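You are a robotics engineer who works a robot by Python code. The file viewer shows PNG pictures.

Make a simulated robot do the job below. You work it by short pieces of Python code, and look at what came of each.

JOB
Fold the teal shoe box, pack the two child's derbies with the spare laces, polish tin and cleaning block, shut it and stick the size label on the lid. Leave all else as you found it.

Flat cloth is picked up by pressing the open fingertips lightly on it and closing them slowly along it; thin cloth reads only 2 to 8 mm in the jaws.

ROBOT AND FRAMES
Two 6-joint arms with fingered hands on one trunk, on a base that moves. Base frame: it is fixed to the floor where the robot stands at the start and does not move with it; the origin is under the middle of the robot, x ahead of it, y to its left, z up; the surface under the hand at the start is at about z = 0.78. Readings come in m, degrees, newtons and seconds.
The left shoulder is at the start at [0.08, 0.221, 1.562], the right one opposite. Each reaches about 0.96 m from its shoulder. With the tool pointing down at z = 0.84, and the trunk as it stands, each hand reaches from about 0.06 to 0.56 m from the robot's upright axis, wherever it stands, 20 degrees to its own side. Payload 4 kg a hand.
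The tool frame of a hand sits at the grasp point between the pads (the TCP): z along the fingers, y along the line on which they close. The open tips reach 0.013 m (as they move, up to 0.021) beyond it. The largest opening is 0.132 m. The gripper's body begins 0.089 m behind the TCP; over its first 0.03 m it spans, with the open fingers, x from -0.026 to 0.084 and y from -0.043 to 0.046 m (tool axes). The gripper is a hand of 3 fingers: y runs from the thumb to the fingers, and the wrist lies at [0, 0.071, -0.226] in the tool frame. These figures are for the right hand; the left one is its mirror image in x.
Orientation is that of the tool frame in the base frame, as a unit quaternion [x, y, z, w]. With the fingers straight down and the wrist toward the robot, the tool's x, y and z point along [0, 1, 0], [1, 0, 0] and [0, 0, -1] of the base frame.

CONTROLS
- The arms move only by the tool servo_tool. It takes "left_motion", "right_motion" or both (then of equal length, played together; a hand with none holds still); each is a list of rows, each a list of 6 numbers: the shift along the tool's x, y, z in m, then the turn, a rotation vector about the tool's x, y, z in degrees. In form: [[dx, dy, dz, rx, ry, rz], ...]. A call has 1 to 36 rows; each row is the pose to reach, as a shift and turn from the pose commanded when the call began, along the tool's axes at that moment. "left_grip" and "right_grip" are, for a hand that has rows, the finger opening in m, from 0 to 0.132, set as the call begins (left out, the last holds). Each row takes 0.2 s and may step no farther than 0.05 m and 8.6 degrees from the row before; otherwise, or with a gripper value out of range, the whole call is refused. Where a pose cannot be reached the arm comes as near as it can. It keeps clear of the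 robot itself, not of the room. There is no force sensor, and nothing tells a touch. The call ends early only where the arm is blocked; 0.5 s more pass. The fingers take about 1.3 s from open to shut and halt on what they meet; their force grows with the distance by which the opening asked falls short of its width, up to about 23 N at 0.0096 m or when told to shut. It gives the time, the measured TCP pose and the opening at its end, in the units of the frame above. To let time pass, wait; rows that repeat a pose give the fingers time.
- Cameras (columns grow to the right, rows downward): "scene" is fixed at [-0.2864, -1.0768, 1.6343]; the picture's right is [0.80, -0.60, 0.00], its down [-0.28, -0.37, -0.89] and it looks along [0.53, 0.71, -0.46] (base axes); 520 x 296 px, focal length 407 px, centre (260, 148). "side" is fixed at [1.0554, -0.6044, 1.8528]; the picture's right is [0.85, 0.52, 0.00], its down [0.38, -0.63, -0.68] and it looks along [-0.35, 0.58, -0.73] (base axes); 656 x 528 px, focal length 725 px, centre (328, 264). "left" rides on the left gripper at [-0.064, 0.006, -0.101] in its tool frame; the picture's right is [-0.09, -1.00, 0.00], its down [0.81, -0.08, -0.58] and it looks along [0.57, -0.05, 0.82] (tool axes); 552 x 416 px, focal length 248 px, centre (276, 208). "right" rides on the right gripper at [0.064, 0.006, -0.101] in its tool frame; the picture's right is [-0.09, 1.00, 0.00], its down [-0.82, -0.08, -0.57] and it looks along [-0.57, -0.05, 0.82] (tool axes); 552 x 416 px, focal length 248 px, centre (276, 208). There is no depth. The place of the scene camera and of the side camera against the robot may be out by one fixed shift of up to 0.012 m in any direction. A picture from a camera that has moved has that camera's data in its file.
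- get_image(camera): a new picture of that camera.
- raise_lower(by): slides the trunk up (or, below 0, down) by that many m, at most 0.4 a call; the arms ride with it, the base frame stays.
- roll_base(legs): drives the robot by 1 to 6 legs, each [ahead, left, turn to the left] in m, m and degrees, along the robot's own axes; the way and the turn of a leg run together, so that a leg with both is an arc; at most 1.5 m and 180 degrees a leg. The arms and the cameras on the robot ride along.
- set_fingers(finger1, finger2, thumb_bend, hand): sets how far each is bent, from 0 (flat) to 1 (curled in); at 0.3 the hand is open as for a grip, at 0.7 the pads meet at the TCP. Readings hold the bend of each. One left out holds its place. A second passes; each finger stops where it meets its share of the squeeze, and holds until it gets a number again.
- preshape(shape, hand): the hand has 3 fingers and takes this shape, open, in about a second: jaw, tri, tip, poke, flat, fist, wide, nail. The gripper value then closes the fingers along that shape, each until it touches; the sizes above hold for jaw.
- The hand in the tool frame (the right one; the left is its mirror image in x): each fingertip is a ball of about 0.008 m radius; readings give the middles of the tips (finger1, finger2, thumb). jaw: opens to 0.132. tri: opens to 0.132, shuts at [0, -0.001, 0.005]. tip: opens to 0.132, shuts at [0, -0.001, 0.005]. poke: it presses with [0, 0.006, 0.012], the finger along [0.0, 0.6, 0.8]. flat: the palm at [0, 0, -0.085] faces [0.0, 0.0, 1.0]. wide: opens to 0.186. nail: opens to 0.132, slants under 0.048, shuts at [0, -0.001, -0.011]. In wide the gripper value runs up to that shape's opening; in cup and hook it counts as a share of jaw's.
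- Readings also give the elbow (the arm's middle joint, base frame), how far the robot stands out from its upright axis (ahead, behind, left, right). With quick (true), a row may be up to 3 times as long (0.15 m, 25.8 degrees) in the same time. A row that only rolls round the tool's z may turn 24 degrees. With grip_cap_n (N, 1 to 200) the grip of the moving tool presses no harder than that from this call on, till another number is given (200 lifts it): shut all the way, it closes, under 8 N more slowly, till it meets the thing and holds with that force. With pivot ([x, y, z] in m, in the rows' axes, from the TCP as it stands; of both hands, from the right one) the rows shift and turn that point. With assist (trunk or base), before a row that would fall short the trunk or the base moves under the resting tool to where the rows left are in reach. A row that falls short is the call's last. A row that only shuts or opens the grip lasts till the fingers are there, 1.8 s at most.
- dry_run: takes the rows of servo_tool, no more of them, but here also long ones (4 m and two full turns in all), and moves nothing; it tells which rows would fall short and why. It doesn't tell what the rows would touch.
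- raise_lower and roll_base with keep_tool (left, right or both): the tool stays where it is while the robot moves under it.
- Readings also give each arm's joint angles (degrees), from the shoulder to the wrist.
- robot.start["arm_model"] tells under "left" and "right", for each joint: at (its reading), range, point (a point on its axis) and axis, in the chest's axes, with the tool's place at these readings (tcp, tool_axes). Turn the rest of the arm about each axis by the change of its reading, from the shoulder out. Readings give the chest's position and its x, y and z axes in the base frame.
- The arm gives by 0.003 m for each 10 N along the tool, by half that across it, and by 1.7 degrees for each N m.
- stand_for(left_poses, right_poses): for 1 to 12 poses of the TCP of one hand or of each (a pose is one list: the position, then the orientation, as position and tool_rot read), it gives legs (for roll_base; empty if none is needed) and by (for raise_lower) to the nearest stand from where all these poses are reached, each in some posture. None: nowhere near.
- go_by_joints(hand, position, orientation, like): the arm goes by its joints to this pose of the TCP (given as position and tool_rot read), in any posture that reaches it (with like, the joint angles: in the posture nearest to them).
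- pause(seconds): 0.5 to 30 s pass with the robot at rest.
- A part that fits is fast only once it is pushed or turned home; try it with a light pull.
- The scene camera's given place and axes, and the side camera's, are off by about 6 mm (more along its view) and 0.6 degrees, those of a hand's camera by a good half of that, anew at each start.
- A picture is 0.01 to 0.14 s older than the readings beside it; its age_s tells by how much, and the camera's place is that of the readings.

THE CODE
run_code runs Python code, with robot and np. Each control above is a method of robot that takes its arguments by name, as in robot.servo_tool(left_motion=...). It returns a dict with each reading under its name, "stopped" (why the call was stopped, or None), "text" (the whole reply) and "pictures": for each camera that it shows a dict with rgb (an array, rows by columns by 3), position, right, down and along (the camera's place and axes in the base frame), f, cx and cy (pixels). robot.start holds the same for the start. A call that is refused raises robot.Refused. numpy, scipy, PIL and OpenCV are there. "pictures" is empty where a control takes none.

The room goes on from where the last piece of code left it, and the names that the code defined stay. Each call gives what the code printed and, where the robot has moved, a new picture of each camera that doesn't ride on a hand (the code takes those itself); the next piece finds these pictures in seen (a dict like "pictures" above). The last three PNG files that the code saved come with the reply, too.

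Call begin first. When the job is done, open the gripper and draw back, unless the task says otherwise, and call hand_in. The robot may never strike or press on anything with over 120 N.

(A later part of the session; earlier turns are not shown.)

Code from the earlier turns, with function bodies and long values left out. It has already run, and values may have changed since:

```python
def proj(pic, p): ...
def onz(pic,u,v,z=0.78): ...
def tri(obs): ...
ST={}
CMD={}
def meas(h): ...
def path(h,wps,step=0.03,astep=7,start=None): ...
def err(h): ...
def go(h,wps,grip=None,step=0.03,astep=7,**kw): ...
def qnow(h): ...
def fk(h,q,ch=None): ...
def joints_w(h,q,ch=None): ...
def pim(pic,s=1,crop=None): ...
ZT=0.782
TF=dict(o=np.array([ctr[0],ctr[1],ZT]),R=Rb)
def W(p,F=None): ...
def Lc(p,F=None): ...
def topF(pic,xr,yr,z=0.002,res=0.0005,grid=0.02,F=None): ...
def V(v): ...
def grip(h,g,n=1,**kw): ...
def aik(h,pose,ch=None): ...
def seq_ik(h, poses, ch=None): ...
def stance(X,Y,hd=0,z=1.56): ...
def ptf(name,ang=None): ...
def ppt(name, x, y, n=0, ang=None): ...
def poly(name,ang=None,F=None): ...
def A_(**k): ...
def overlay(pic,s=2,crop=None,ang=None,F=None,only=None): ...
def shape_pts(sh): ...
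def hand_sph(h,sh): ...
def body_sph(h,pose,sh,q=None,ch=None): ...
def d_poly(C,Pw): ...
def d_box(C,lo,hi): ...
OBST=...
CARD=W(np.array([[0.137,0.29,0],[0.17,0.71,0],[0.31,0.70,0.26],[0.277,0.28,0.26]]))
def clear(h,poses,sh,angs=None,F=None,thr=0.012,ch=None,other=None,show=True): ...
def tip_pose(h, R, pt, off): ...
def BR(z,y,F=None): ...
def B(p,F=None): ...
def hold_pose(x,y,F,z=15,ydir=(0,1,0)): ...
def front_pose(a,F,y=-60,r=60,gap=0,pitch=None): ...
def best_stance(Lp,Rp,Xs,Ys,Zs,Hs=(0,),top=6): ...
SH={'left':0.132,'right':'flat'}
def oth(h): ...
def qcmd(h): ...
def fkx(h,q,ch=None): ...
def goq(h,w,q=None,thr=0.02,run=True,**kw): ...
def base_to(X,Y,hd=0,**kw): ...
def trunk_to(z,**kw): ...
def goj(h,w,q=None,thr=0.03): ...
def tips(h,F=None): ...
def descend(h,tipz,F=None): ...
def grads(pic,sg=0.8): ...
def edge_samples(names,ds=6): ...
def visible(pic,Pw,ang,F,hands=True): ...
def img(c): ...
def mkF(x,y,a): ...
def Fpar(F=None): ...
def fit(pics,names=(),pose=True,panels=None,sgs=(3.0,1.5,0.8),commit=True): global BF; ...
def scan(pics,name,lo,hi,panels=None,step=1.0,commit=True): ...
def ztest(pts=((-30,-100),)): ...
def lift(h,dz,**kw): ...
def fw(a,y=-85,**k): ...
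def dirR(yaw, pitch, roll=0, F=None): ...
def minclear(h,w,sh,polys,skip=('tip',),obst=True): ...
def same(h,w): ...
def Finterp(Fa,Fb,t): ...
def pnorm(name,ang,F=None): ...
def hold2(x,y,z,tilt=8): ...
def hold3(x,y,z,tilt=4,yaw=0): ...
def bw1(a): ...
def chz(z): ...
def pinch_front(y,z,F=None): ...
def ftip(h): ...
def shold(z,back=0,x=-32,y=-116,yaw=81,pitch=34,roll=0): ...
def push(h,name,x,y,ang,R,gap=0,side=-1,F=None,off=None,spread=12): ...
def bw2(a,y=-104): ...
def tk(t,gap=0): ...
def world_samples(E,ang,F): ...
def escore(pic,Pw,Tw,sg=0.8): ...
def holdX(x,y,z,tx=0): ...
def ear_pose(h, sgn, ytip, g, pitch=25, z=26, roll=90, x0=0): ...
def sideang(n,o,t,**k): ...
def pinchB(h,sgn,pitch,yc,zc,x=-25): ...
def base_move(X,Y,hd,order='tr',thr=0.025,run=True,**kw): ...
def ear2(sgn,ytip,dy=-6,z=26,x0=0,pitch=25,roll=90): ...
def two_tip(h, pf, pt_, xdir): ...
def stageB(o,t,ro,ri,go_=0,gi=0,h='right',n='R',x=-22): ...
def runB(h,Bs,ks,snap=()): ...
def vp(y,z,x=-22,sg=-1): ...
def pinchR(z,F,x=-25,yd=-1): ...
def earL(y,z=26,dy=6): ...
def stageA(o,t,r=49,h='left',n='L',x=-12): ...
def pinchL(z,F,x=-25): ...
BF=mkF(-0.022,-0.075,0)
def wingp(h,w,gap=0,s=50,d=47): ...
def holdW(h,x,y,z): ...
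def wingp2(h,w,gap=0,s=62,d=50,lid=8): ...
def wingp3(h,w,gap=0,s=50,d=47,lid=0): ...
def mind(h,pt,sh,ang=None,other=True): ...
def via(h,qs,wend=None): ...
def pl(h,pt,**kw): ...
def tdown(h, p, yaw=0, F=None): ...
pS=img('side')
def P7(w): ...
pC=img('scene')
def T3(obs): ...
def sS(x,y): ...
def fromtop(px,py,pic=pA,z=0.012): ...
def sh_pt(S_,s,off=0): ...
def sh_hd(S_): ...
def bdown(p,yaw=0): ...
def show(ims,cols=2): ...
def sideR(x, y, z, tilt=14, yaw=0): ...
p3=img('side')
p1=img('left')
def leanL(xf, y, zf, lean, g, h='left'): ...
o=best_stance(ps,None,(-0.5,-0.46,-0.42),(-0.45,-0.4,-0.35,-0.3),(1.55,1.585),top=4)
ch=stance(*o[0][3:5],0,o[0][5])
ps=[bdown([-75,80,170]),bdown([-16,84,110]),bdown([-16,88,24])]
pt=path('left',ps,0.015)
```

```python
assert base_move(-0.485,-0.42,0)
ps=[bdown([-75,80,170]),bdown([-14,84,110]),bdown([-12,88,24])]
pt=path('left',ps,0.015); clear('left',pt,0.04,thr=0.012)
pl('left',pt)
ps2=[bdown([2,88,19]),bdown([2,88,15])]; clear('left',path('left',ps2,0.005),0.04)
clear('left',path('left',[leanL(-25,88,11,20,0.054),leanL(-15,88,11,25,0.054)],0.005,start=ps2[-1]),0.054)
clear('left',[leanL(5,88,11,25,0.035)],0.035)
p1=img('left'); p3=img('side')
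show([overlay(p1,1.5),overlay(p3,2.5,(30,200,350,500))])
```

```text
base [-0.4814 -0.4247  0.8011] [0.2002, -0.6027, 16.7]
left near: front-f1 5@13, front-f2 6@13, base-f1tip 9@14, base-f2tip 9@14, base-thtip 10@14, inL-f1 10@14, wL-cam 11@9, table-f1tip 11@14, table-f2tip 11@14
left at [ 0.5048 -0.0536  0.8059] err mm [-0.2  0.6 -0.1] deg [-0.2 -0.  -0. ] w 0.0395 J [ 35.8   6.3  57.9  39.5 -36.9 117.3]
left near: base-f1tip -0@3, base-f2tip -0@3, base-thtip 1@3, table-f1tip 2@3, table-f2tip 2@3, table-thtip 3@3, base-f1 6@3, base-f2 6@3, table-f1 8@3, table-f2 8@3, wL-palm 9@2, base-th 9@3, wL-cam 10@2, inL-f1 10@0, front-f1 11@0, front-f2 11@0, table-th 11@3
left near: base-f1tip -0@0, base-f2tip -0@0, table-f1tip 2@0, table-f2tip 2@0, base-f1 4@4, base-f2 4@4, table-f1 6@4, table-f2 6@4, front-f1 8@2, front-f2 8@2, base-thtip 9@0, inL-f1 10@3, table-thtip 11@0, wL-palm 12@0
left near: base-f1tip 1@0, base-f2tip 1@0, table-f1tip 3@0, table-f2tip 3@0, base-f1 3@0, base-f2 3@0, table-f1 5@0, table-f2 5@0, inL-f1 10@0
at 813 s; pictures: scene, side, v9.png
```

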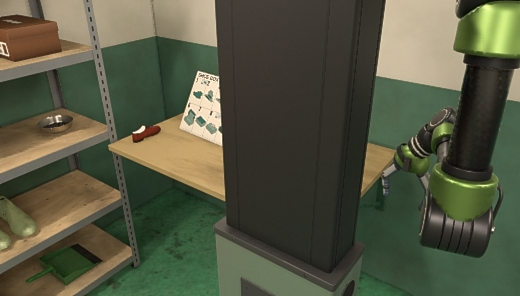

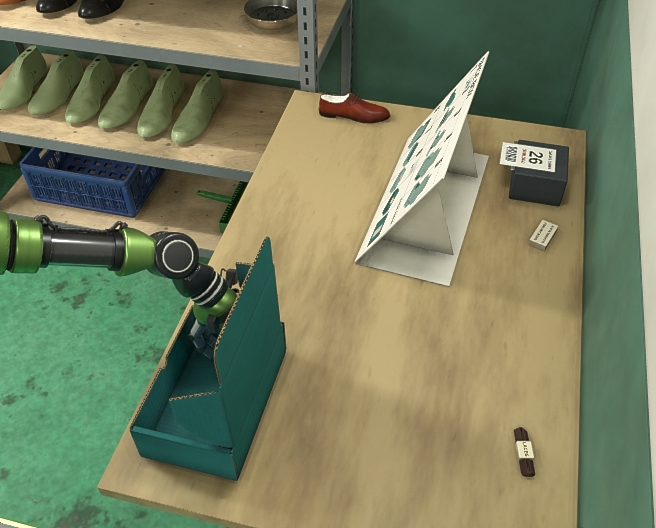

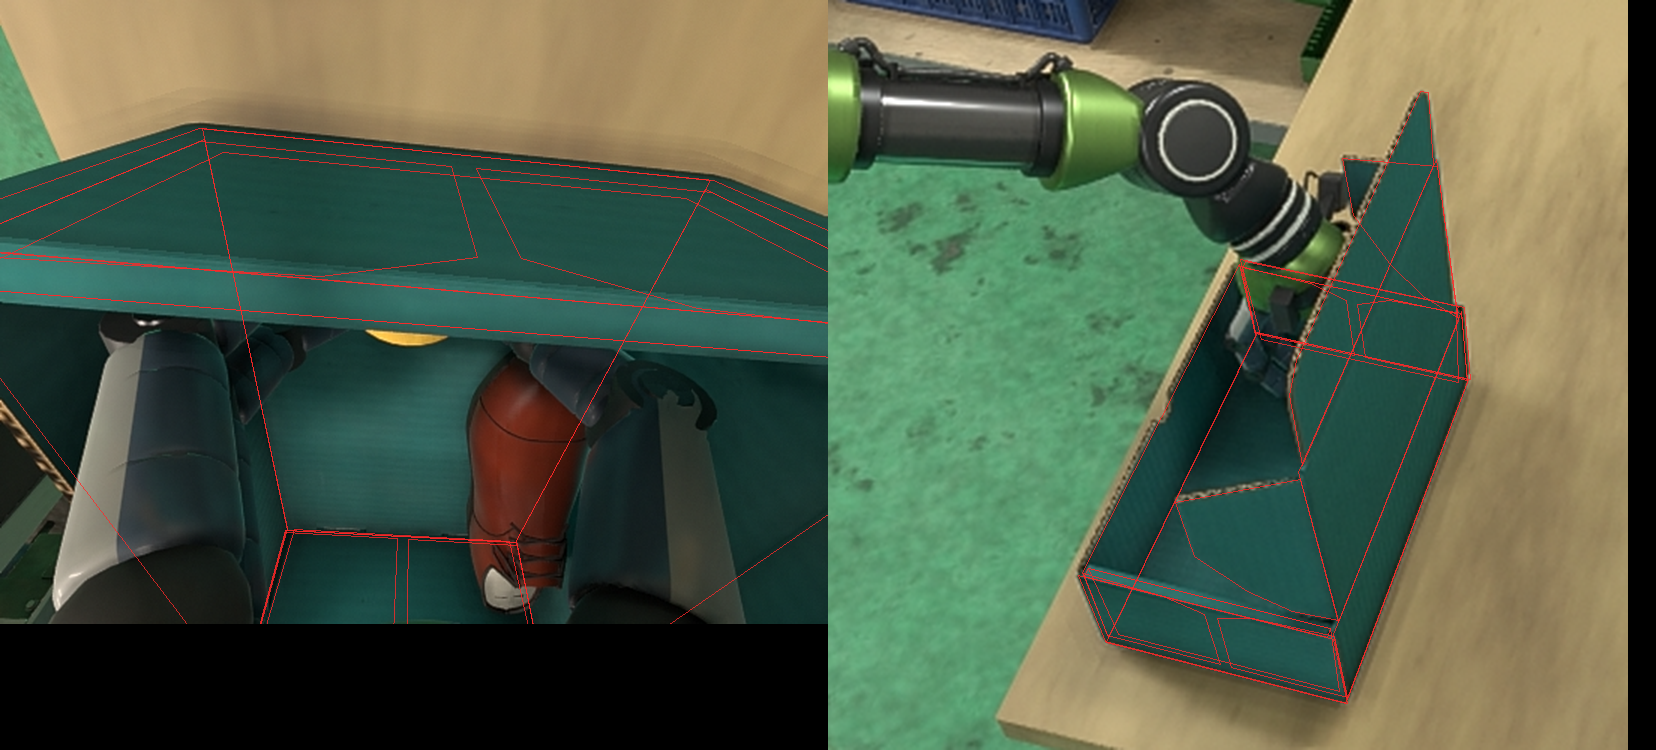

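```python
pl('left',path('left',[bdown([2,87,19]),bdown([2,87,15])],0.004)); print(tips('left').round(1))
grip('left',0.054,n=2)
pl('left',path('left',[leanL(-32,87,12,10,0.054),leanL(-26,87,12,20,0.054),leanL(-18,87,12,25,0.054)],0.004)); print(tips('left').round(1))
pl('left',path('left',[leanL(-12,87,12,25,0.054)],0.004),quiet=True)
grip('left',0.04,n=2); SH['left']=0.04; print(tips('left').round(1))
pl('left',path('left',[leanL(4,87.5,12,25,0.04)],0.003)); print(tips('left').round(1))
pl('left',path('left',[leanL(-10,86,16,25,0.04),leanL(-22,70,60,15,0.04),bdown([-20,45,130])],0.012))
p1=img('left'); p3=img('side')
show([overlay(p1,1.5),overlay(p3,2.5,(30,200,350,500))]); show([topF(p1,(-0.1,0.1),(-0.14,0.14),z=0.015,res=0.0004,F=BF)])
```

```text
left at [ 0.518  -0.05    0.7981] err mm [-0.7  1.3  1.1] deg [-0.1 -0.1 -0. ] w 0.0395 J [ 34.5   9.6  51.9  41.4 -34.  115.8]
[[-27.1 100.6  11.1]
 [-26.3  76.5  10.6]
 [ 27.1  88.1  12. ]]
left at [ 0.5289 -0.0489  0.8124] err mm [ 1.4 -0.2 -0.7] deg [ 0.2 -0.1 -0.3] w 0.0539 J [ 42.6   3.2  52.5  92.4 -38.4  65.1]
[[-16.8  98.   10.6]
 [-17.8  74.8  10.5]
 [ 46.7  86.   42.3]]
[[-4.8 99.7 14.2]
 [-5.  76.8 13.6]
 [45.5 88.3 38.3]]
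left at [ 0.5408 -0.0418  0.8083] err mm [-1.6  2.  -1.9] deg [ 0.2 -0.1 -0.3] w 0.0413 J [ 41.    5.8  48.7  94.8 -37.3  63.2]
[[  3.  101.6  10.2]
 [  2.7  78.7   9.6]
 [ 53.2  90.2  34.3]]
left at [ 0.5092 -0.0964  0.9111] err mm [-0.2  1.4 -0.9] deg [ 0. -0. -0.] w 0.0413 J [ 30.9  -5.2  89.9  25.3 -51.9 138.7]
at 825 s; pictures: scene, side, v10.png, v11.png
```

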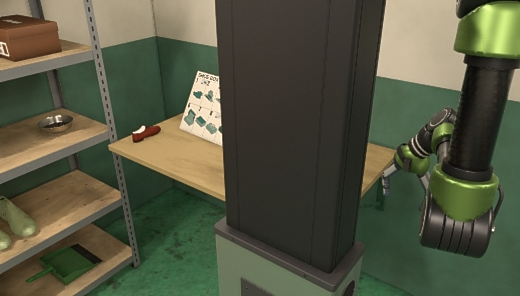

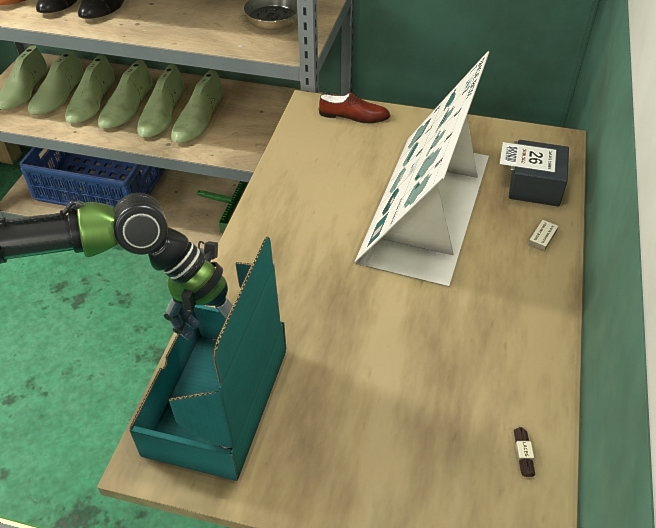

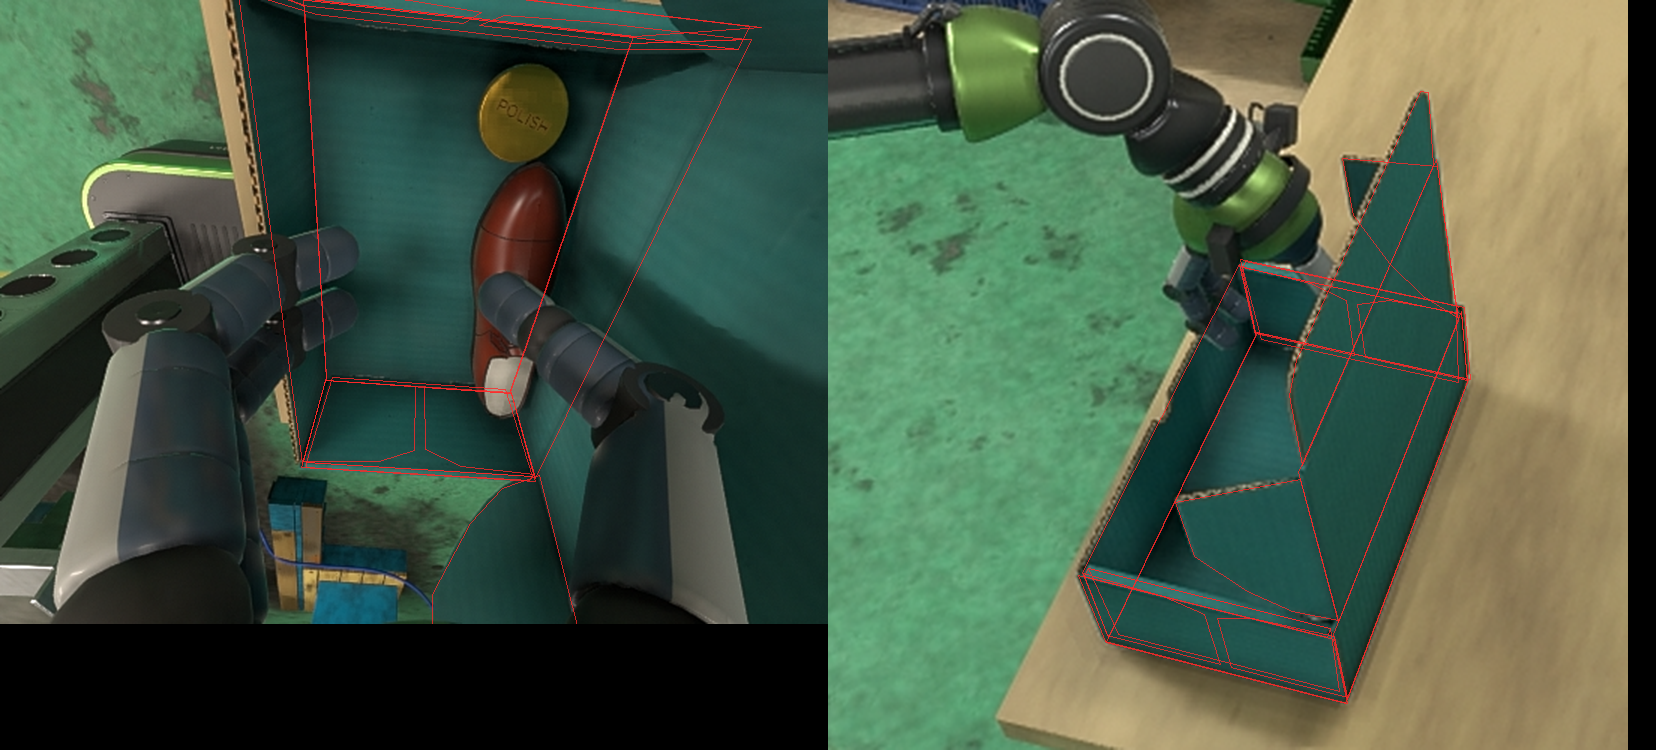

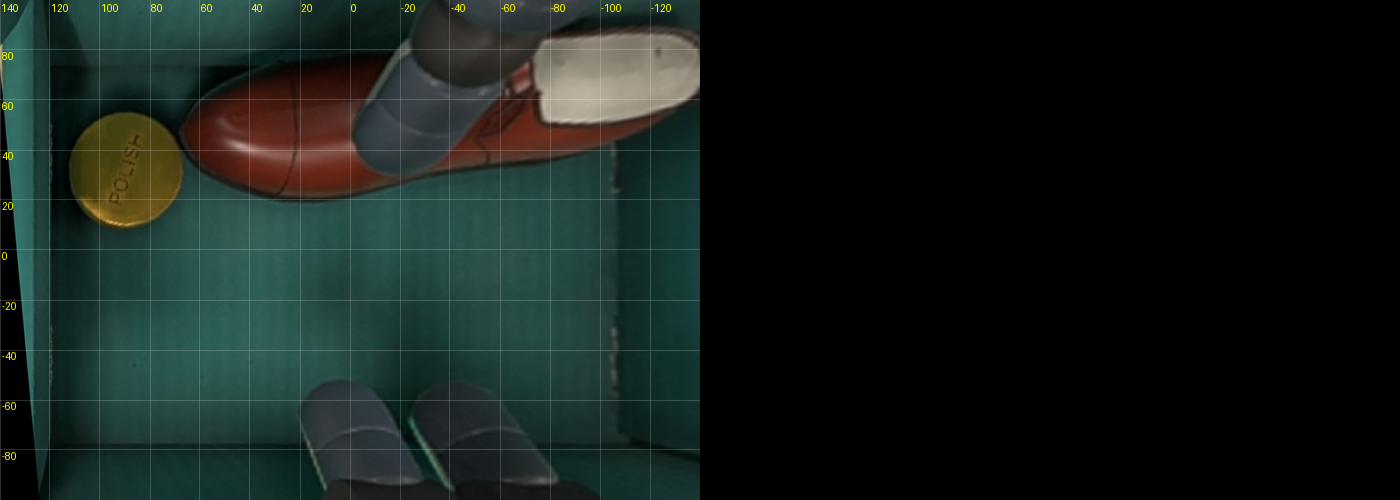

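```python
show([topF(p3,(0.42,0.58),(0.36,0.52),z=0.016,res=0.0003,grid=0.01,F=TF),topF(p3,(0.40,0.56),(-0.12,0.04),z=0.008,res=0.0003,grid=0.01,F=TF),topF(p3,(0.36,0.58),(0.50,0.72),z=0.08,res=0.0004,grid=0.02,F=TF)],3)
show([pim(p3,6,(490,130,590,260)),pim(p3,6,(480,400,580,500))])
```

```text
at 825 s; pictures: v12.png, v13.png
```

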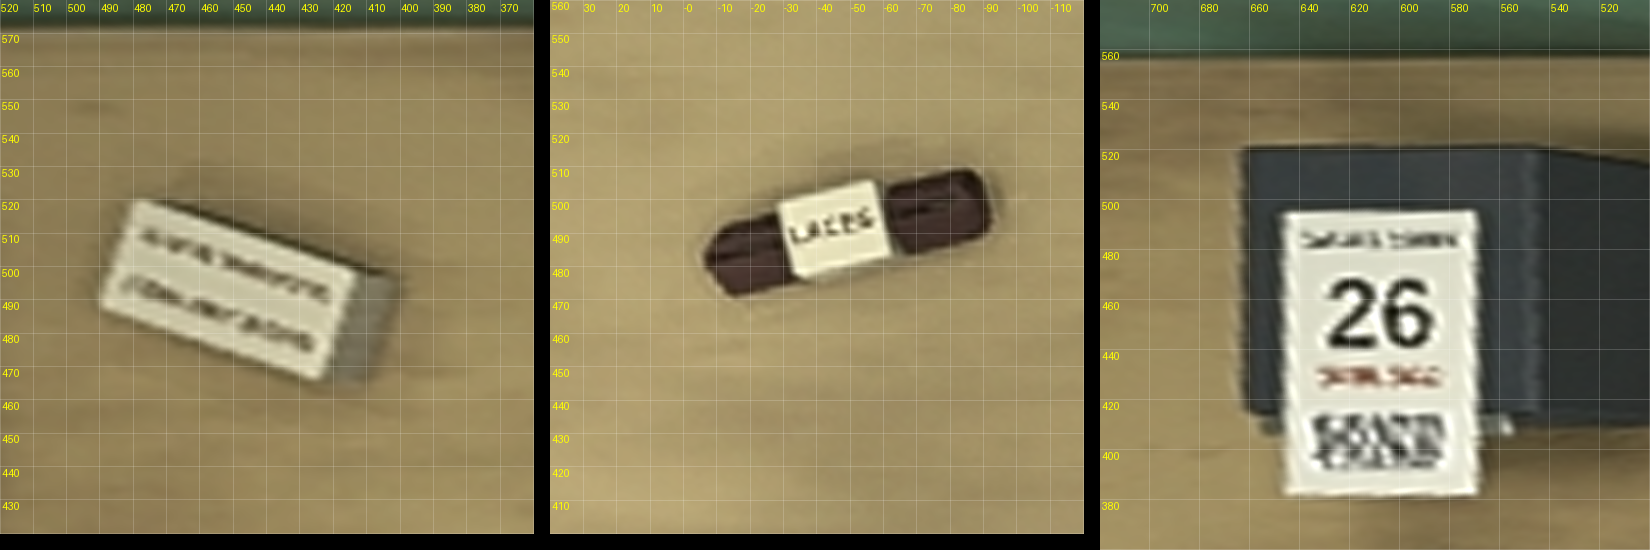

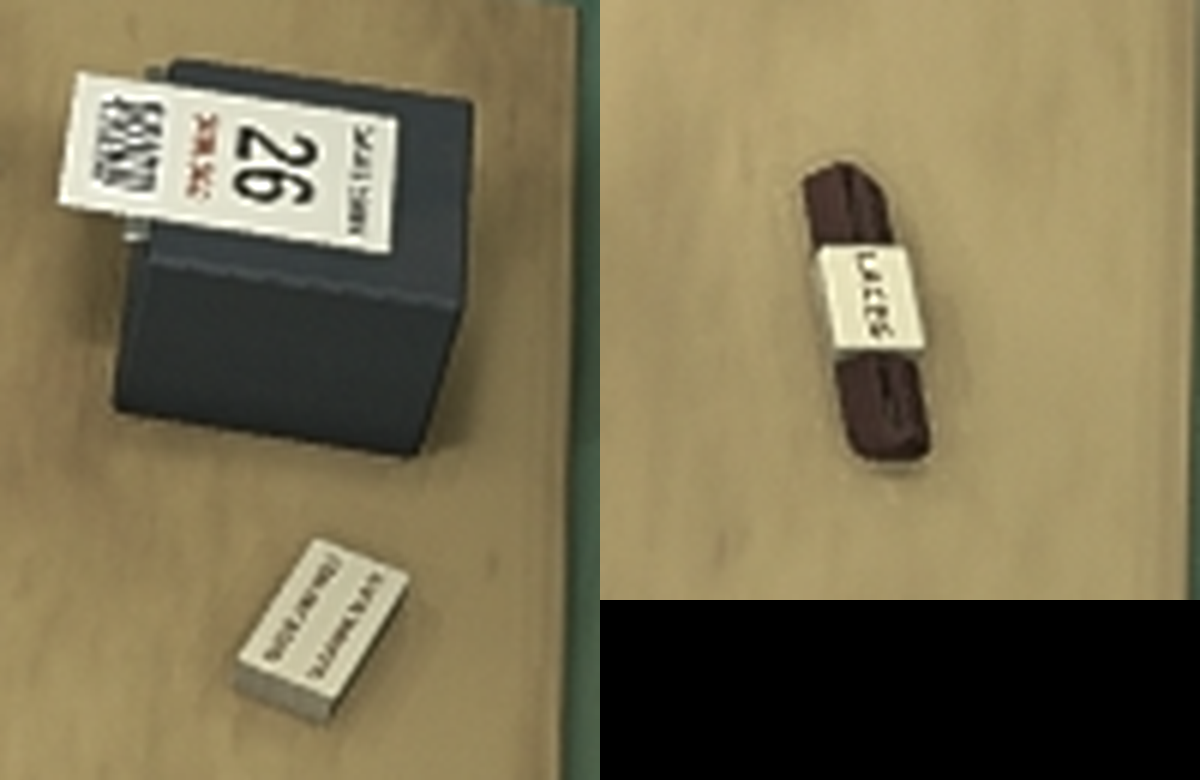

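```python
OBST['disp']=([0.40,0.535,0],[0.53,0.67,0.09]); OBST.pop('tin'); OBST['shoes']=([-0.07,0.74,0],[0.12,0.82,0.065])
print([ (Lc(c)*1000).round() for c in CARD])
def body_sph(h,pose,sh,q=None,ch=None):
    S_,L_=hand_sph(h,sh); C=pose[0]+pose[1].apply(S_[:,:3]); r=S_[:,3]; L_=list(L_)
    if q is None:
        s=aik(h,pose,ch); q=s[0] if s else None
    if q is not None:
        J=joints_w(h,q,ch)
        for u in np.linspace(0,0.9,10): C=np.r_[C,[J[2]*(1-u)+J[4]*u]]; r=np.r_[r,0.078 if u==0 else 0.056 if u<0.45 else 0.045]; L_.append('arm')
        for u in np.linspace(0.3,0.85,4): C=np.r_[C,[J[1]*(1-u)+J[2]*u]]; r=np.r_[r,0.065]; L_.append('upper')
    return C,r,L_
def ldown(p,yaw,lean=0,F=None):
    F=TF if F is None else F
    c,s,t=np.cos(np.radians(yaw)),np.sin(np.radians(yaw)),np.radians(lean)
    return (W(np.array(p)/1000,F),BR([c*np.sin(t),s*np.sin(t),-np.cos(t)],[-c*np.cos(t),-s*np.cos(t),-np.sin(t)],F))
def search(h,poses,sh,Xs,Ys,Zs,Hs,top=6,skip=('table','base','stand'),mmin=3):
    out=[]
    for X in Xs:
      for Y in Ys:
        for z in Zs:
          for hd in Hs:
            ch=stance(X,Y,hd,z); m,qs=seq_ik(h,poses,ch)
            if m<mmin: continue
            c=clear(h,poses,sh,thr=0.1,ch=ch,show=False); c={k:v for k,v in c.items() if k[1] in ('arm','upper','wrist')}
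            k=min(c,key=lambda k:c[k][0]) if c else None; d=c[k][0]*1000 if c else 100
            out.append((round(min(m*3,d),1),round(m,1),round(d),k,X,Y,z,hd,qs[0].round().tolist()))
    out.sort(key=lambda o:-o[0])
    for o in out[:top]: print(*o)
    return out
for lean in (0,7):
    ps=[ldown([493,452,z],-17,lean) for z in (12,60)]
    o=search('left',ps,0.055,(-0.17,-0.2),(0,0.08,0.16,0.24,0.32),(1.38,1.44,1.5,1.56),(-40,-20,0))
```

```text
[array([137., 290.,   0.]), array([170., 710.,   0.]), array([310., 700., 260.]), array([277., 280., 260.])]
35.0 11.8 35 ('card', 'arm') -0.17 0 1.5 -40 [82.0, 36.0, 24.0, -132.0, 48.0, -88.0]
34.9 13.3 35 ('card', 'arm') -0.2 0.16 1.56 -40 [65.0, 29.0, 25.0, -129.0, 33.0, -81.0]
31.3 13.3 31 ('card', 'arm') -0.17 0.16 1.56 -20 [37.0, 29.0, 25.0, -131.0, 28.0, -72.0]
22.8 28.7 23 ('card', 'arm') -0.17 0.16 1.56 -40 [66.0, 20.0, 41.0, 45.0, -38.0, 106.0]
20.7 17.7 21 ('card', 'arm') -0.17 0.24 1.56 -20 [27.0, 23.0, 36.0, 37.0, -26.0, 128.0]
18.6 13.6 19 ('card', 'arm') -0.17 0.32 1.56 -20 [17.0, 22.0, 37.0, 24.0, -22.0, 147.0]
11.1 15.7 11 ('card', 'arm') -0.17 0 1.5 -40 [84.0, 33.0, 28.0, -124.0, 50.0, -95.0]
7.1 18.9 7 ('card', 'arm') -0.2 0.16 1.56 -40 [67.0, 24.0, 31.0, -117.0, 35.0, -91.0]
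5.6 11.5 6 ('card', 'arm') -0.2 0.24 1.56 -20 [28.0, 28.0, 24.0, 66.0, -19.0, 98.0]
4.9 14.2 5 ('card', 'arm') -0.17 0 1.5 -20 [55.0, 34.0, 26.0, -123.0, 43.0, -90.0]
3.5 4.6 3 ('card', 'arm') -0.17 0.08 1.5 0 [20.0, 39.0, 17.0, -118.0, 30.0, -86.0]
2.3 20.3 2 ('card', 'arm') -0.17 0.16 1.56 -20 [38.0, 23.0, 32.0, -119.0, 29.0, -84.0]
at 825 s; pictures: none, as the robot has not moved
```

```python
b0=np.array([-0.4562,0.2558]); 
def rel(p): q=Lc(p); return ((q[:2]-b0)*1000).round(),round(q[2]*1000)
# collar corner seen in both fixed cameras (earlier pictures at stance b0)
for nm,a,b in (('collar FR',(126,140),(22,27)),):
    p,r=tri([(pC,*a),(pS,*b)]); print(nm,rel(p),r)
for z in (0.25,0.3,0.35):
    print(z,[rel(onz(pC,u,v,ZT+z)) for u,v in ((126,139),(89,155),(38,132))])
for z in (-0.45,-0.48,-0.52):
    print(z,[rel(onz(pS,u,v,ZT+z)) for u,v in ((87,402),(131,324),(41,393))])
show([pim(pS,3,(0,0,200,130)),pim(pS,2.5,(0,270,240,500)),pim(pC,4,(10,100,160,200))],3)
print(robot.start['text'][:1500])
```

```text
collar FR (array([ 1., 13.]), 374) [array([-10.6, -18.5]), array([ 1.8, 37.2])]
0.25 [(array([ 94., 117.]), 250), (array([-46., 117.]), 250), (array([-51., 415.]), 250)]
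0.3 [(array([34., 26.]), 300), (array([-94.,  26.]), 300), (array([-99., 299.]), 300)]
0.35 [(array([-26., -66.]), 350), (array([-143.,  -66.]), 350), (array([-147.,  183.]), 350)]
-0.45 [(array([ -17., -160.]), -450), (array([-16.,  86.]), -450), (array([-138., -164.]), -450)]
-0.48 [(array([ -33., -144.]), -480), (array([-32., 106.]), -480), (array([-156., -149.]), -480)]
-0.52 [(array([ -54., -124.]), -520), (array([-53., 133.]), -520), (array([-181., -129.]), -520)]
t: 0.0
left_position: [0.4433, 0.5941, 0.9509]
left_tool_rot: [0.707, 0.708, -0.001, -0.001]
left_width: 0.1318
left_shape: jaw
left_bend: [0.3, 0.3, 0.3]
left_fingertips: [[-0.0116, 0.0743, 0.005], [0.0118, 0.074, 0.0051], [-0.0002, -0.0754, 0.0041]]
left_joint angles: [40.8, 32.9, 0.0, 48.6, -26.8, -111.5, -44.0]
left_elbow: [0.258, 0.3749, 1.2666]
right_position: [0.5665, -0.0292, 0.9516]
right_tool_rot: [0.708, 0.707, -0.001, 0.0]
right_width: 0.1315
right_shape: jaw
right_bend: [0.3, 0.3, 0.3]
right_fingertips: [[0.0114, 0.0743, 0.0045], [-0.012, 0.0738, 0.0051], [-0.0003, -0.0746, 0.0043]]
right_joint angles: [-18.9, 37.6, 0.0, 40.4, 13.4, -115.7, 20.6]
right_elbow: [0.3225, -0.1374, 1.2896]
trunk travel left (down, up): [-0.814, 0.026]
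robot x, y, heading: [-0.0005, 0.0006, 0.1]
stands out: [0.701, 0.29, 0.649, 0.309]
chest position: [0.0048, 0.0022, 1.5599]
chest axes: [[1.0, 0.0, -0.003], [0.0, 1.0, -0.0015], [0.003, 0.0015, 1.0]]
at 825 s; pictures: v14.png
```

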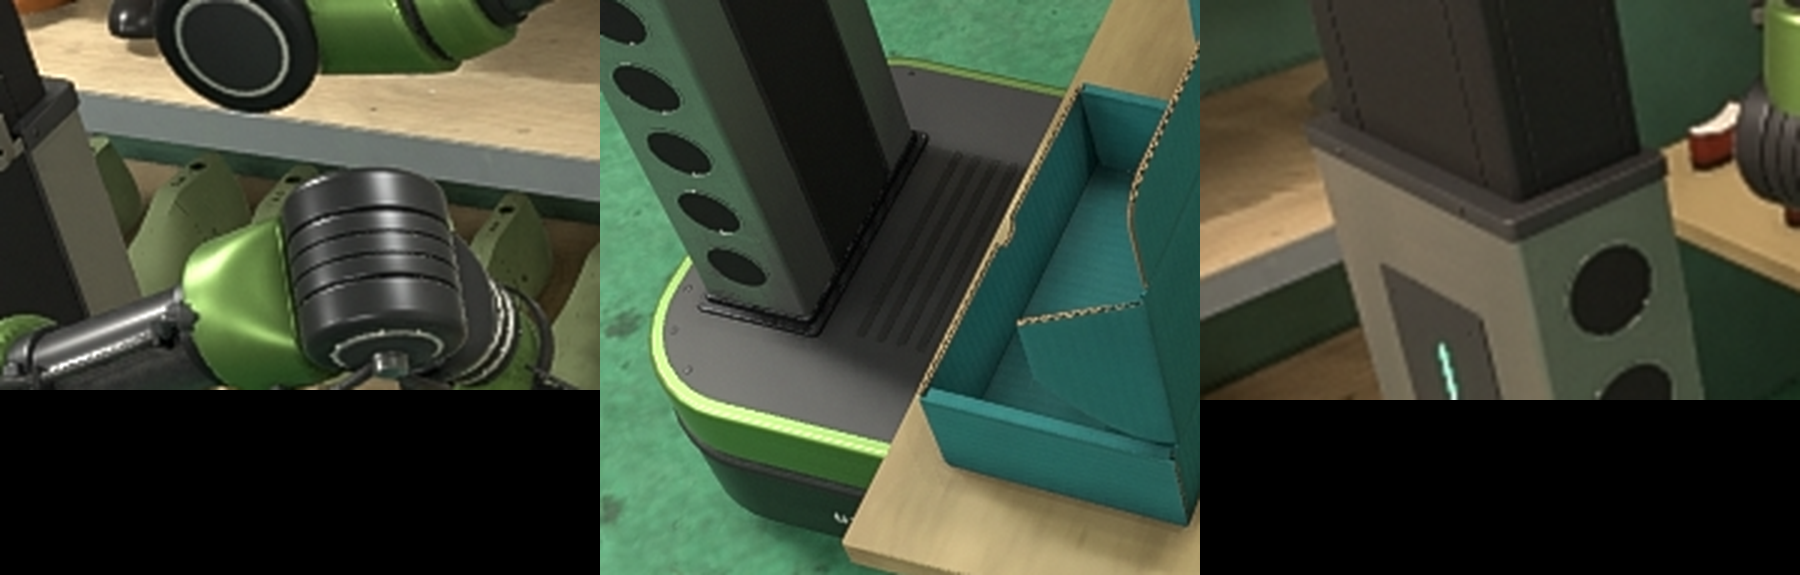

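```python
route=[ldown([200,150,330],-30),ldown([400,220,200],-25),ldown([480,380,120],-17),ldown([493,452,70],-17),ldown([493,452,12],-17)]
rp=path('left',route[1:],0.05,start=route[0])
o=search('left',rp,0.055,(-0.18,),(0.1,0.13,0.16,0.19),(1.53,1.555,1.58),(-30,-25),top=5)
ch=stance(-0.18,0.16,-28,1.56)
for q in ([70,-20,120,30,-90,100],[80,-25,125,30,-90,100],[60,-30,125,30,-90,100]):
    q=np.array(q,float); w=fk('right',q,ch); J=joints_w('right',q,ch); print(q,(Lc(w[0])*1000).round(),(Lc(J[2])*1000).round(),(Lc(J[4])*1000).round())
print(qnow('right'),qnow('left'))
```

```text
[ 70. -20. 120.  30. -90. 100.] [-223. -350.  202.] [-204.   19.  413.] [-252. -321.  435.]
[ 80. -25. 125.  30. -90. 100.] [-262. -315.  211.] [-179.   45.  422.] [-285. -281.  444.]
[ 60. -30. 125.  30. -90. 100.] [-178. -265.  192.] [-223.   82.  434.] [-211. -262.  426.]
[-15.7 -15.6 116.2  38.2 -88.  109.3] [ 30.9  -5.2  89.9  25.3 -51.9 138.7]
at 825 s; pictures: none, as the robot has not moved
```

```python
for z in (1.53,1.56):
    ch=stance(-0.18,0.16,-28,z); print(z)
    for w in route: print((Lc(w[0])*1000).round(),[a.round().tolist() for a in aik('left',w,ch)])
```

```text
1.53
[200. 150. 330.] [[-14.0, -21.0, 147.0, 173.0, 87.0, 9.0], [-14.0, -21.0, 147.0, -7.0, -87.0, -171.0]]
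[400. 220. 200.] [[17.0, -4.0, 109.0, -170.0, 66.0, -15.0], [17.0, -4.0, 109.0, 10.0, -66.0, 165.0]]
[480. 380. 120.] [[39.0, 8.0, 82.0, -158.0, 56.0, -35.0], [39.0, 8.0, 82.0, 22.0, -56.0, 145.0]]
[493. 452.  70.] [[48.0, 15.0, 64.0, -150.0, 49.0, -50.0], [48.0, 15.0, 64.0, 30.0, -50.0, 130.0]]
[493. 452.  12.] [[48.0, 20.0, 46.0, -142.0, 39.0, -61.0], [48.0, 20.0, 46.0, 38.0, -39.0, 119.0]]
1.56
[200. 150. 330.] [[-14.0, -24.0, 143.0, 173.0, 80.0, 10.0], [-14.0, -24.0, 143.0, -7.0, -80.0, -170.0]]
[400. 220. 200.] [[17.0, -4.0, 105.0, -170.0, 61.0, -16.0], [17.0, -4.0, 105.0, 10.0, -61.0, 164.0]]
[480. 380. 120.] [[39.0, 9.0, 76.0, -157.0, 51.0, -37.0], [39.0, 9.0, 76.0, 23.0, -51.0, 143.0]]
[493. 452.  70.] [[48.0, 17.0, 56.0, -147.0, 44.0, -55.0], [48.0, 17.0, 56.0, 33.0, -44.0, 125.0]]
[493. 452.  12.] [[48.0, 26.0, 30.0, -132.0, 31.0, -73.0], [48.0, 26.0, 30.0, 48.0, -31.0, 107.0]]
at 825 s; pictures: none, as the robot has not moved
```

```python
go('left',[bdown([-60,45,170]),bdown([-115,45,230],-10)],step=0.025,grip=0.06); SH['left']=0.06
assert base_move(-0.52,0.16,0)
qp=np.array([70,-25,122,30,-90,100.]); pt=via('right',[qp]); print(mind('right',pt,0.08)); pl('right',pt,chk=False)
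trunk_to(1.555)
chT=stance(-0.18,0.16,-28,1.555)
route=[ldown([380,200,320],-35),ldown([450,280,220],-25),ldown([485,400,130],-17),ldown([493,452,80],-17),ldown([493,452,12],-17)]
rp=path('left',route[1:],0.03,start=route[0]); m,qs=seq_ik('left',rp,chT); print(m,qs[0].round(),qs[-1].round())
clear('left',rp,0.06,thr=0.06,ch=chT)
q0=[a for a in aik('left',route[0],chT) if a[4]<0][0]; print(q0)
pt=via('left',[q0]); print(mind('left',pt,0.06),Lc(pt[-1][0]))
```

```text
left at [ 0.4178 -0.1223  1.0114] err mm [-0.4  2.1 -0.6] deg [-0.3 -0.2  0. ] w 0.0595 J [ 43.7 -16.2 116.7  32.7 -76.6 125.1]
base [-0.5223  0.1475  0.8025] [-0.0124, -0.0632, 16.4]
(0.1, None)
right at [ 0.2925 -0.4256  0.9999] err mm [-0.4  0.9  1.9] deg [-0.  0. -0.] w 0.0801 J [ 71.3 -25.  122.4  30.3 -91.   99.2]
trunk 1.5549 None
12.125496908664445 [ 18.  -1. 119.  15. -81. 160.] [ 48.  25.  34.  45. -33. 110.]
left near: table-f1tip -1@16, table-f2tip -1@16, table-thtip -0@16, table-f1 5@16, table-f2 5@16, table-th 8@16, disp-cam 13@16, wall-th 18@13, card-arm 25@16, wall-thtip 38@13, wall-palm 41@13, disp-f1 44@15, wall-cam 47@13, disp-f1tip 52@13, disp-palm 55@16
[ 14.9599  -1.2689 122.7883  14.0234 -83.9931 161.3682]
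(0.1, None) [-0.0436  0.4437  0.3194]
at 834 s; pictures: scene, side
```

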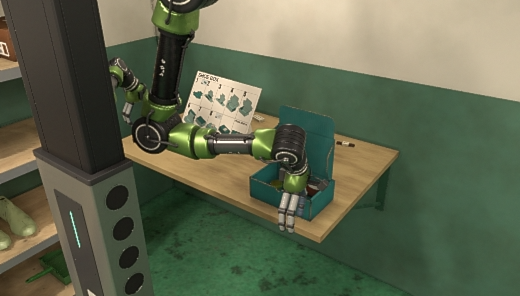

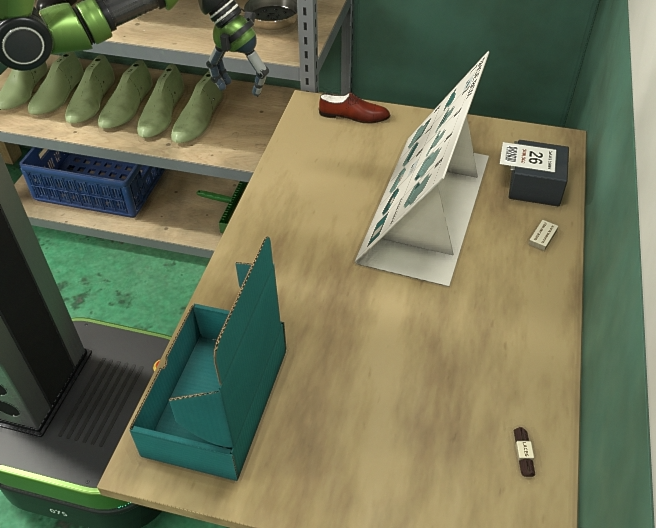

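```python
pl('left',pt,chk=False)
assert base_move(-0.24,0.16,-28,'rt')
p1=img('left'); show([pim(p1,1.6)])
print(Lc(meas('left')[0]),Lc(meas('right')[0]),Lc(ST['right_elbow']),Lc(ST['left_elbow']))
```

```text
left at [0.364  0.3562 1.0997] err mm [ 1.2  0.9 -1.7] deg [0.1 0.  0. ] w 0.0595 J [ 14.8  -1.8 123.2  13.9 -83.6 161.4]
base [-0.2318  0.1502  0.7744] [0.2671, 0.0207, -11.4] None
[0.3279 0.1866 0.3166] [-0.2773 -0.3157  0.1894] [-0.247   0.0394  0.4178] [-0.0354  0.3     0.3968]
at 841 s; pictures: scene, side, v15.png
```

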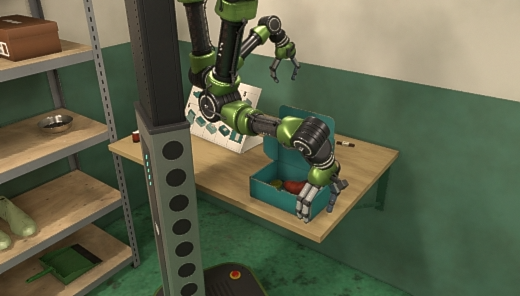

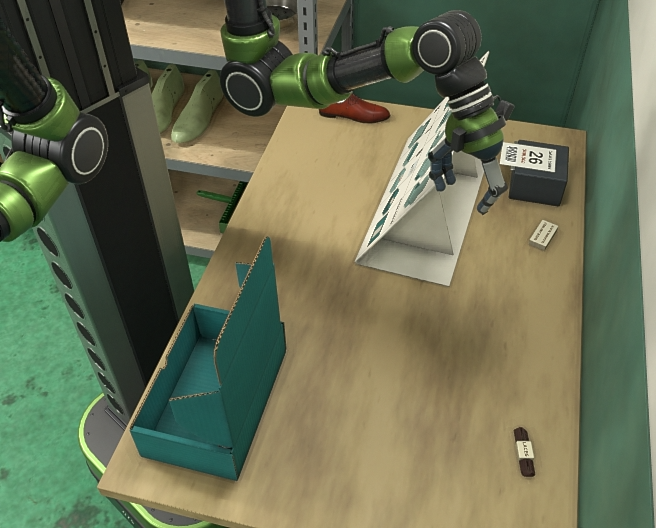

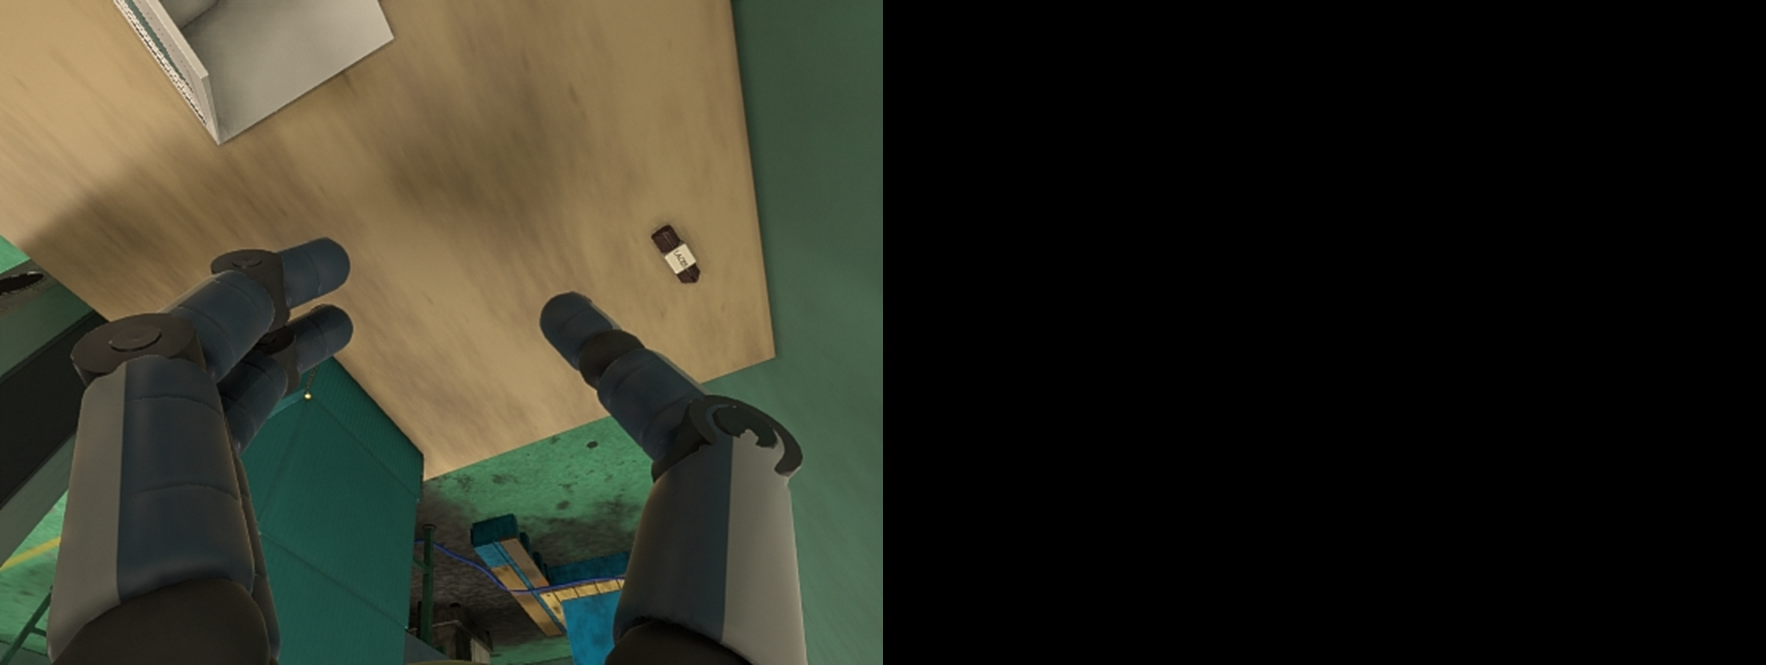

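```python
assert base_move(-0.187,0.15,-28)
rp=path('left',[ldown([450,280,220],-25),ldown([485,400,130],-17),ldown([490,435,100],-17)],0.025)
clear('left',rp,0.06,thr=0.05); clear('left',[route[-1]],0.06,thr=0.05); print(aik('left',route[-1]))
pl('left',rp); robot.pause(seconds=0.5)
p1=img('left'); p3=img('side'); print(Lc(p1['position']))
show([pim(p1,1.6),topF(p1,(0.42,0.58),(0.36,0.52),z=0.014,res=0.00025,grid=0.01,F=TF)])
```

```text
base [-0.1885  0.1485  0.7727] [0.3066, 0.033, -11.5]
left near: wall-th 21@15, wall-thtip 41@15, wall-palm 44@15
left near: table-f1tip -1@0, table-f2tip -1@0, table-thtip -0@0, table-f1 5@0, table-f2 5@0, table-th 8@0, disp-cam 13@0, wall-th 18@0, card-arm 31@0, wall-thtip 38@0, wall-palm 41@0, disp-f1 44@0, wall-cam 47@0
[array([  49.3149,   28.8832,   26.0916, -130.752 ,   31.2676,  -75.5267]), array([ 49.3149,  28.8832,  26.0916,  49.2761, -31.2766, 104.4457])]
left at [0.8778 0.506  0.8812] err mm [ 2.3  2.6 -0.8] deg [ 0.  0. -0.] w 0.0595 J [ 47.8  14.4  66.2  29.5 -50.4 130.7]
[0.5066 0.4998 0.2012]
at 847 s; pictures: scene, side, v16.png
```

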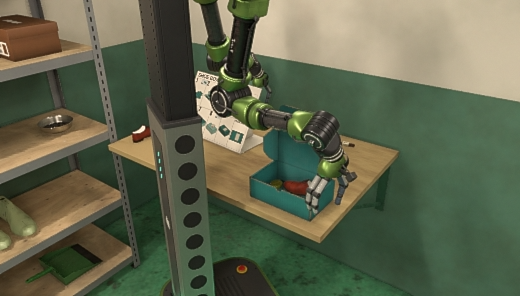

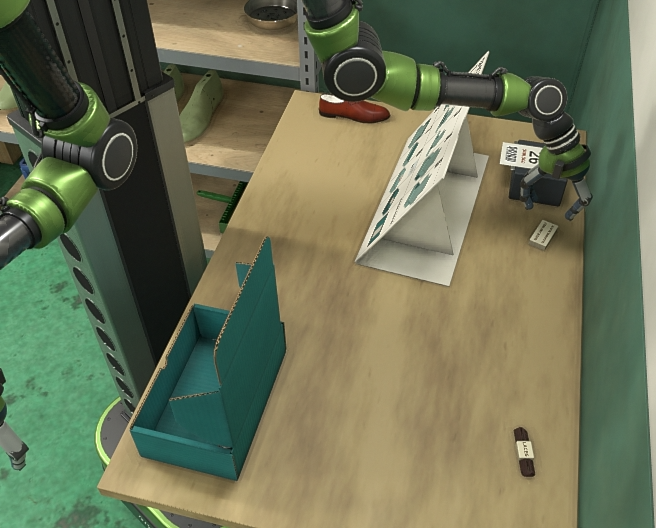

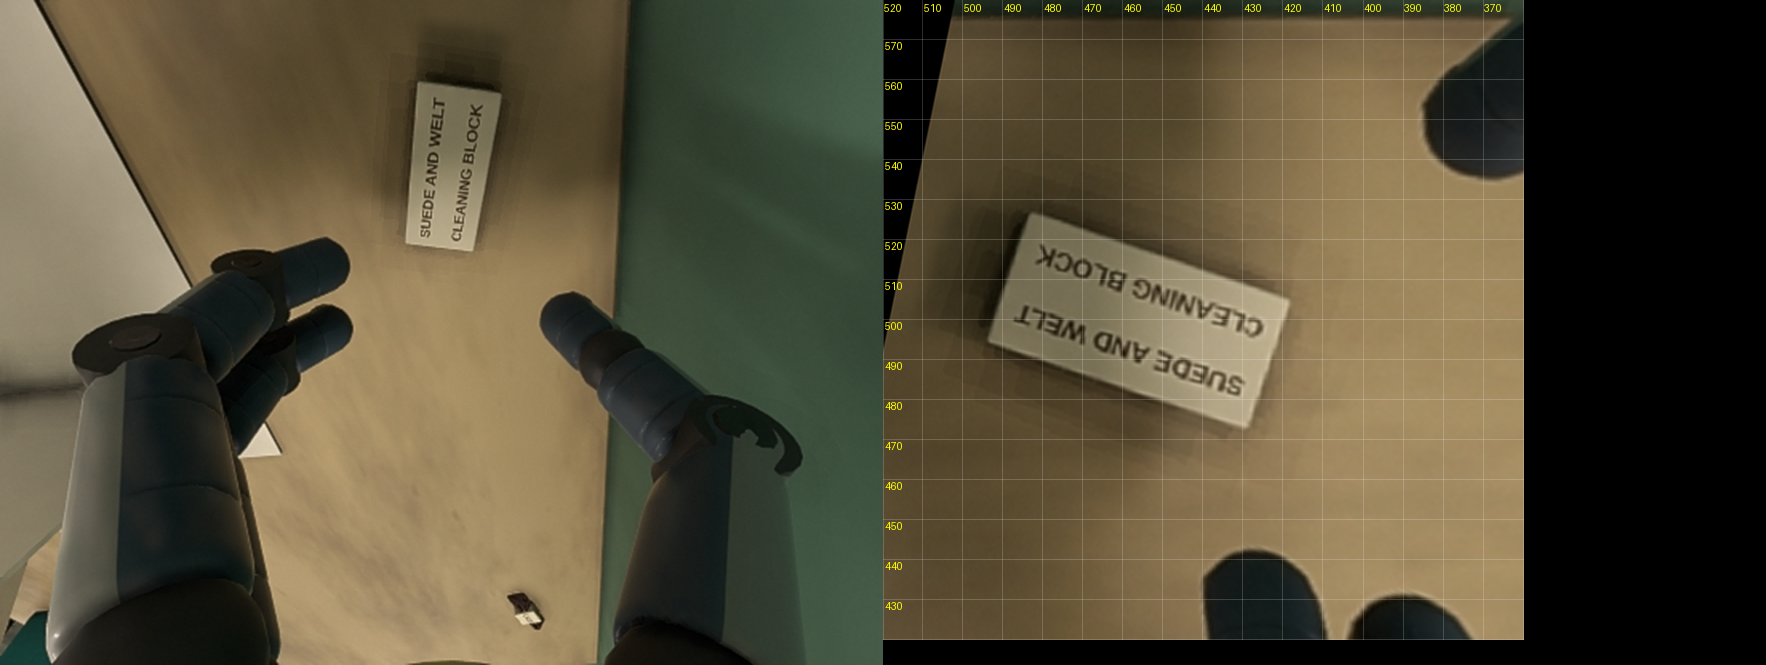

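```python
for (u,v),(u2,v2) in (((509.3,198.3),(515,172.3)),((559.3,206.3),(567.3,181))):
    pb=onz(p3,u,v,0.780); zs=np.arange(0.8,0.92,0.001); d=[np.linalg.norm(proj(p3,np.r_[pb[:2],z])-[u2,v2]) for z in zs]
    print((Lc(pb)*1000).round(),round((zs[np.argmin(d)]-ZT)*1000),round(min(d),1))
w=ldown([499.5,456,12],-18.3); print(aik('left',w)); clear('left',[w],0.052,thr=0.04)
print(Lc(w[0]+w[1].apply([-0.07,0.006,-0.11])))
```

```text
[417. 561.  -2.] 71 0.5
[523. 561.  -2.] 69 0.2
[array([  49.8335,   33.3881,   17.4071, -124.6143,   29.815 ,  -83.9154]), array([ 49.8335,  33.3881,  17.4071,  55.4152, -29.8239,  96.0555])]
left near: table-f1tip -1@0, table-f2tip -1@0, table-thtip -0@0, table-f1 5@0, table-f2 5@0, table-th 8@0, disp-cam 12@0, wall-th 15@0, wall-palm 34@0, wall-thtip 36@0, wall-cam 39@0, disp-f1 40@0
[0.5158 0.5243 0.122 ]
at 847 s; pictures: none, as the robot has not moved
```

```python
OBST['disp']=([0.385,0.56,0],[0.53,0.69,0.075])
trunk_to(1.545)
grip('left',0.052); SH['left']=0.052
rp=path('left',[ldown([499.5,456,60],-18.3),ldown([499.5,456,22],-18.3)],0.01); clear('left',rp+[ldown([499.5,456,12],-18.3)],0.052,thr=0.04)
pl('left',rp)
e=err('left')[0]; go('left',[(CMD['left'][0]-[e[0],e[1],0],None)],quiet=True)
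descend('left',8); print(tips('left',TF).round(1))
p0=img('left')
grip('left',0.0,grip_cap_n=9); print(ST['left_width'],tips('left',TF).round(1)); gK=Lc(meas('left')[0])*1000; print(gK)
SH['left']=0.034
go('left',[(CMD['left'][0]+[0,0,0.02],None)],step=0.005)
p1=img('left')
go('left',[(CMD['left'][0]+[0,0,0.05],None)],step=0.015)
p2=img('left')
show([pim(p0,1.1),pim(p1,1.1),pim(p2,1.1)],3)
```

```text
trunk 1.5459 None
left near: table-f1tip -1@8, table-f2tip -1@8, table-thtip -0@8, table-f1 5@8, table-f2 5@8, table-th 8@8, wall-th 15@3, card-arm 30@7, wall-palm 34@3, wall-thtip 36@3, disp-cam 37@8, wall-cam 39@3
left at [0.8793 0.5262 0.8051] err mm [ 0.9 -0.1  1.1] deg [-0.1  0.1  0.3] w 0.052 J [ 49.7  24.2  39.   41.4 -37.9 113.1]
left at [0.8781 0.527  0.7959] err mm [0.5 0.7 0.8] deg [-0.1  0.1  0.3] w 0.052 J [ 49.9  25.5  35.6  43.4 -36.4 110.6]
[[480.3 562.7   7.3]
 [473.4 539.5   9.5]
 [542.8 531.1   9.7]]
[[470.7 478.7   7.3]
 [463.6 455.6   9.5]
 [532.8 446.4   9.7]]
0.0 [[498.  470.1   9.1]
 [492.  446.3   9. ]
 [502.6 455.7   9.8]]
[499.0642 456.7932  13.9   ]
left at [0.878  0.5261 0.8145] err mm [ 0.4 -0.2 -0.6] deg [-0.1  0.1  0.3] w 0.0 J [ 49.9  22.   45.   38.6 -40.8 116.6]
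left at [0.8761 0.5259 0.8641] err mm [-1.5 -0.4 -1. ] deg [-0.1  0.1  0.4] w 0.0 J [ 49.9  17.1  61.4  32.  -50.3 126. ]
at 859 s; pictures: scene, side, v17.png
```

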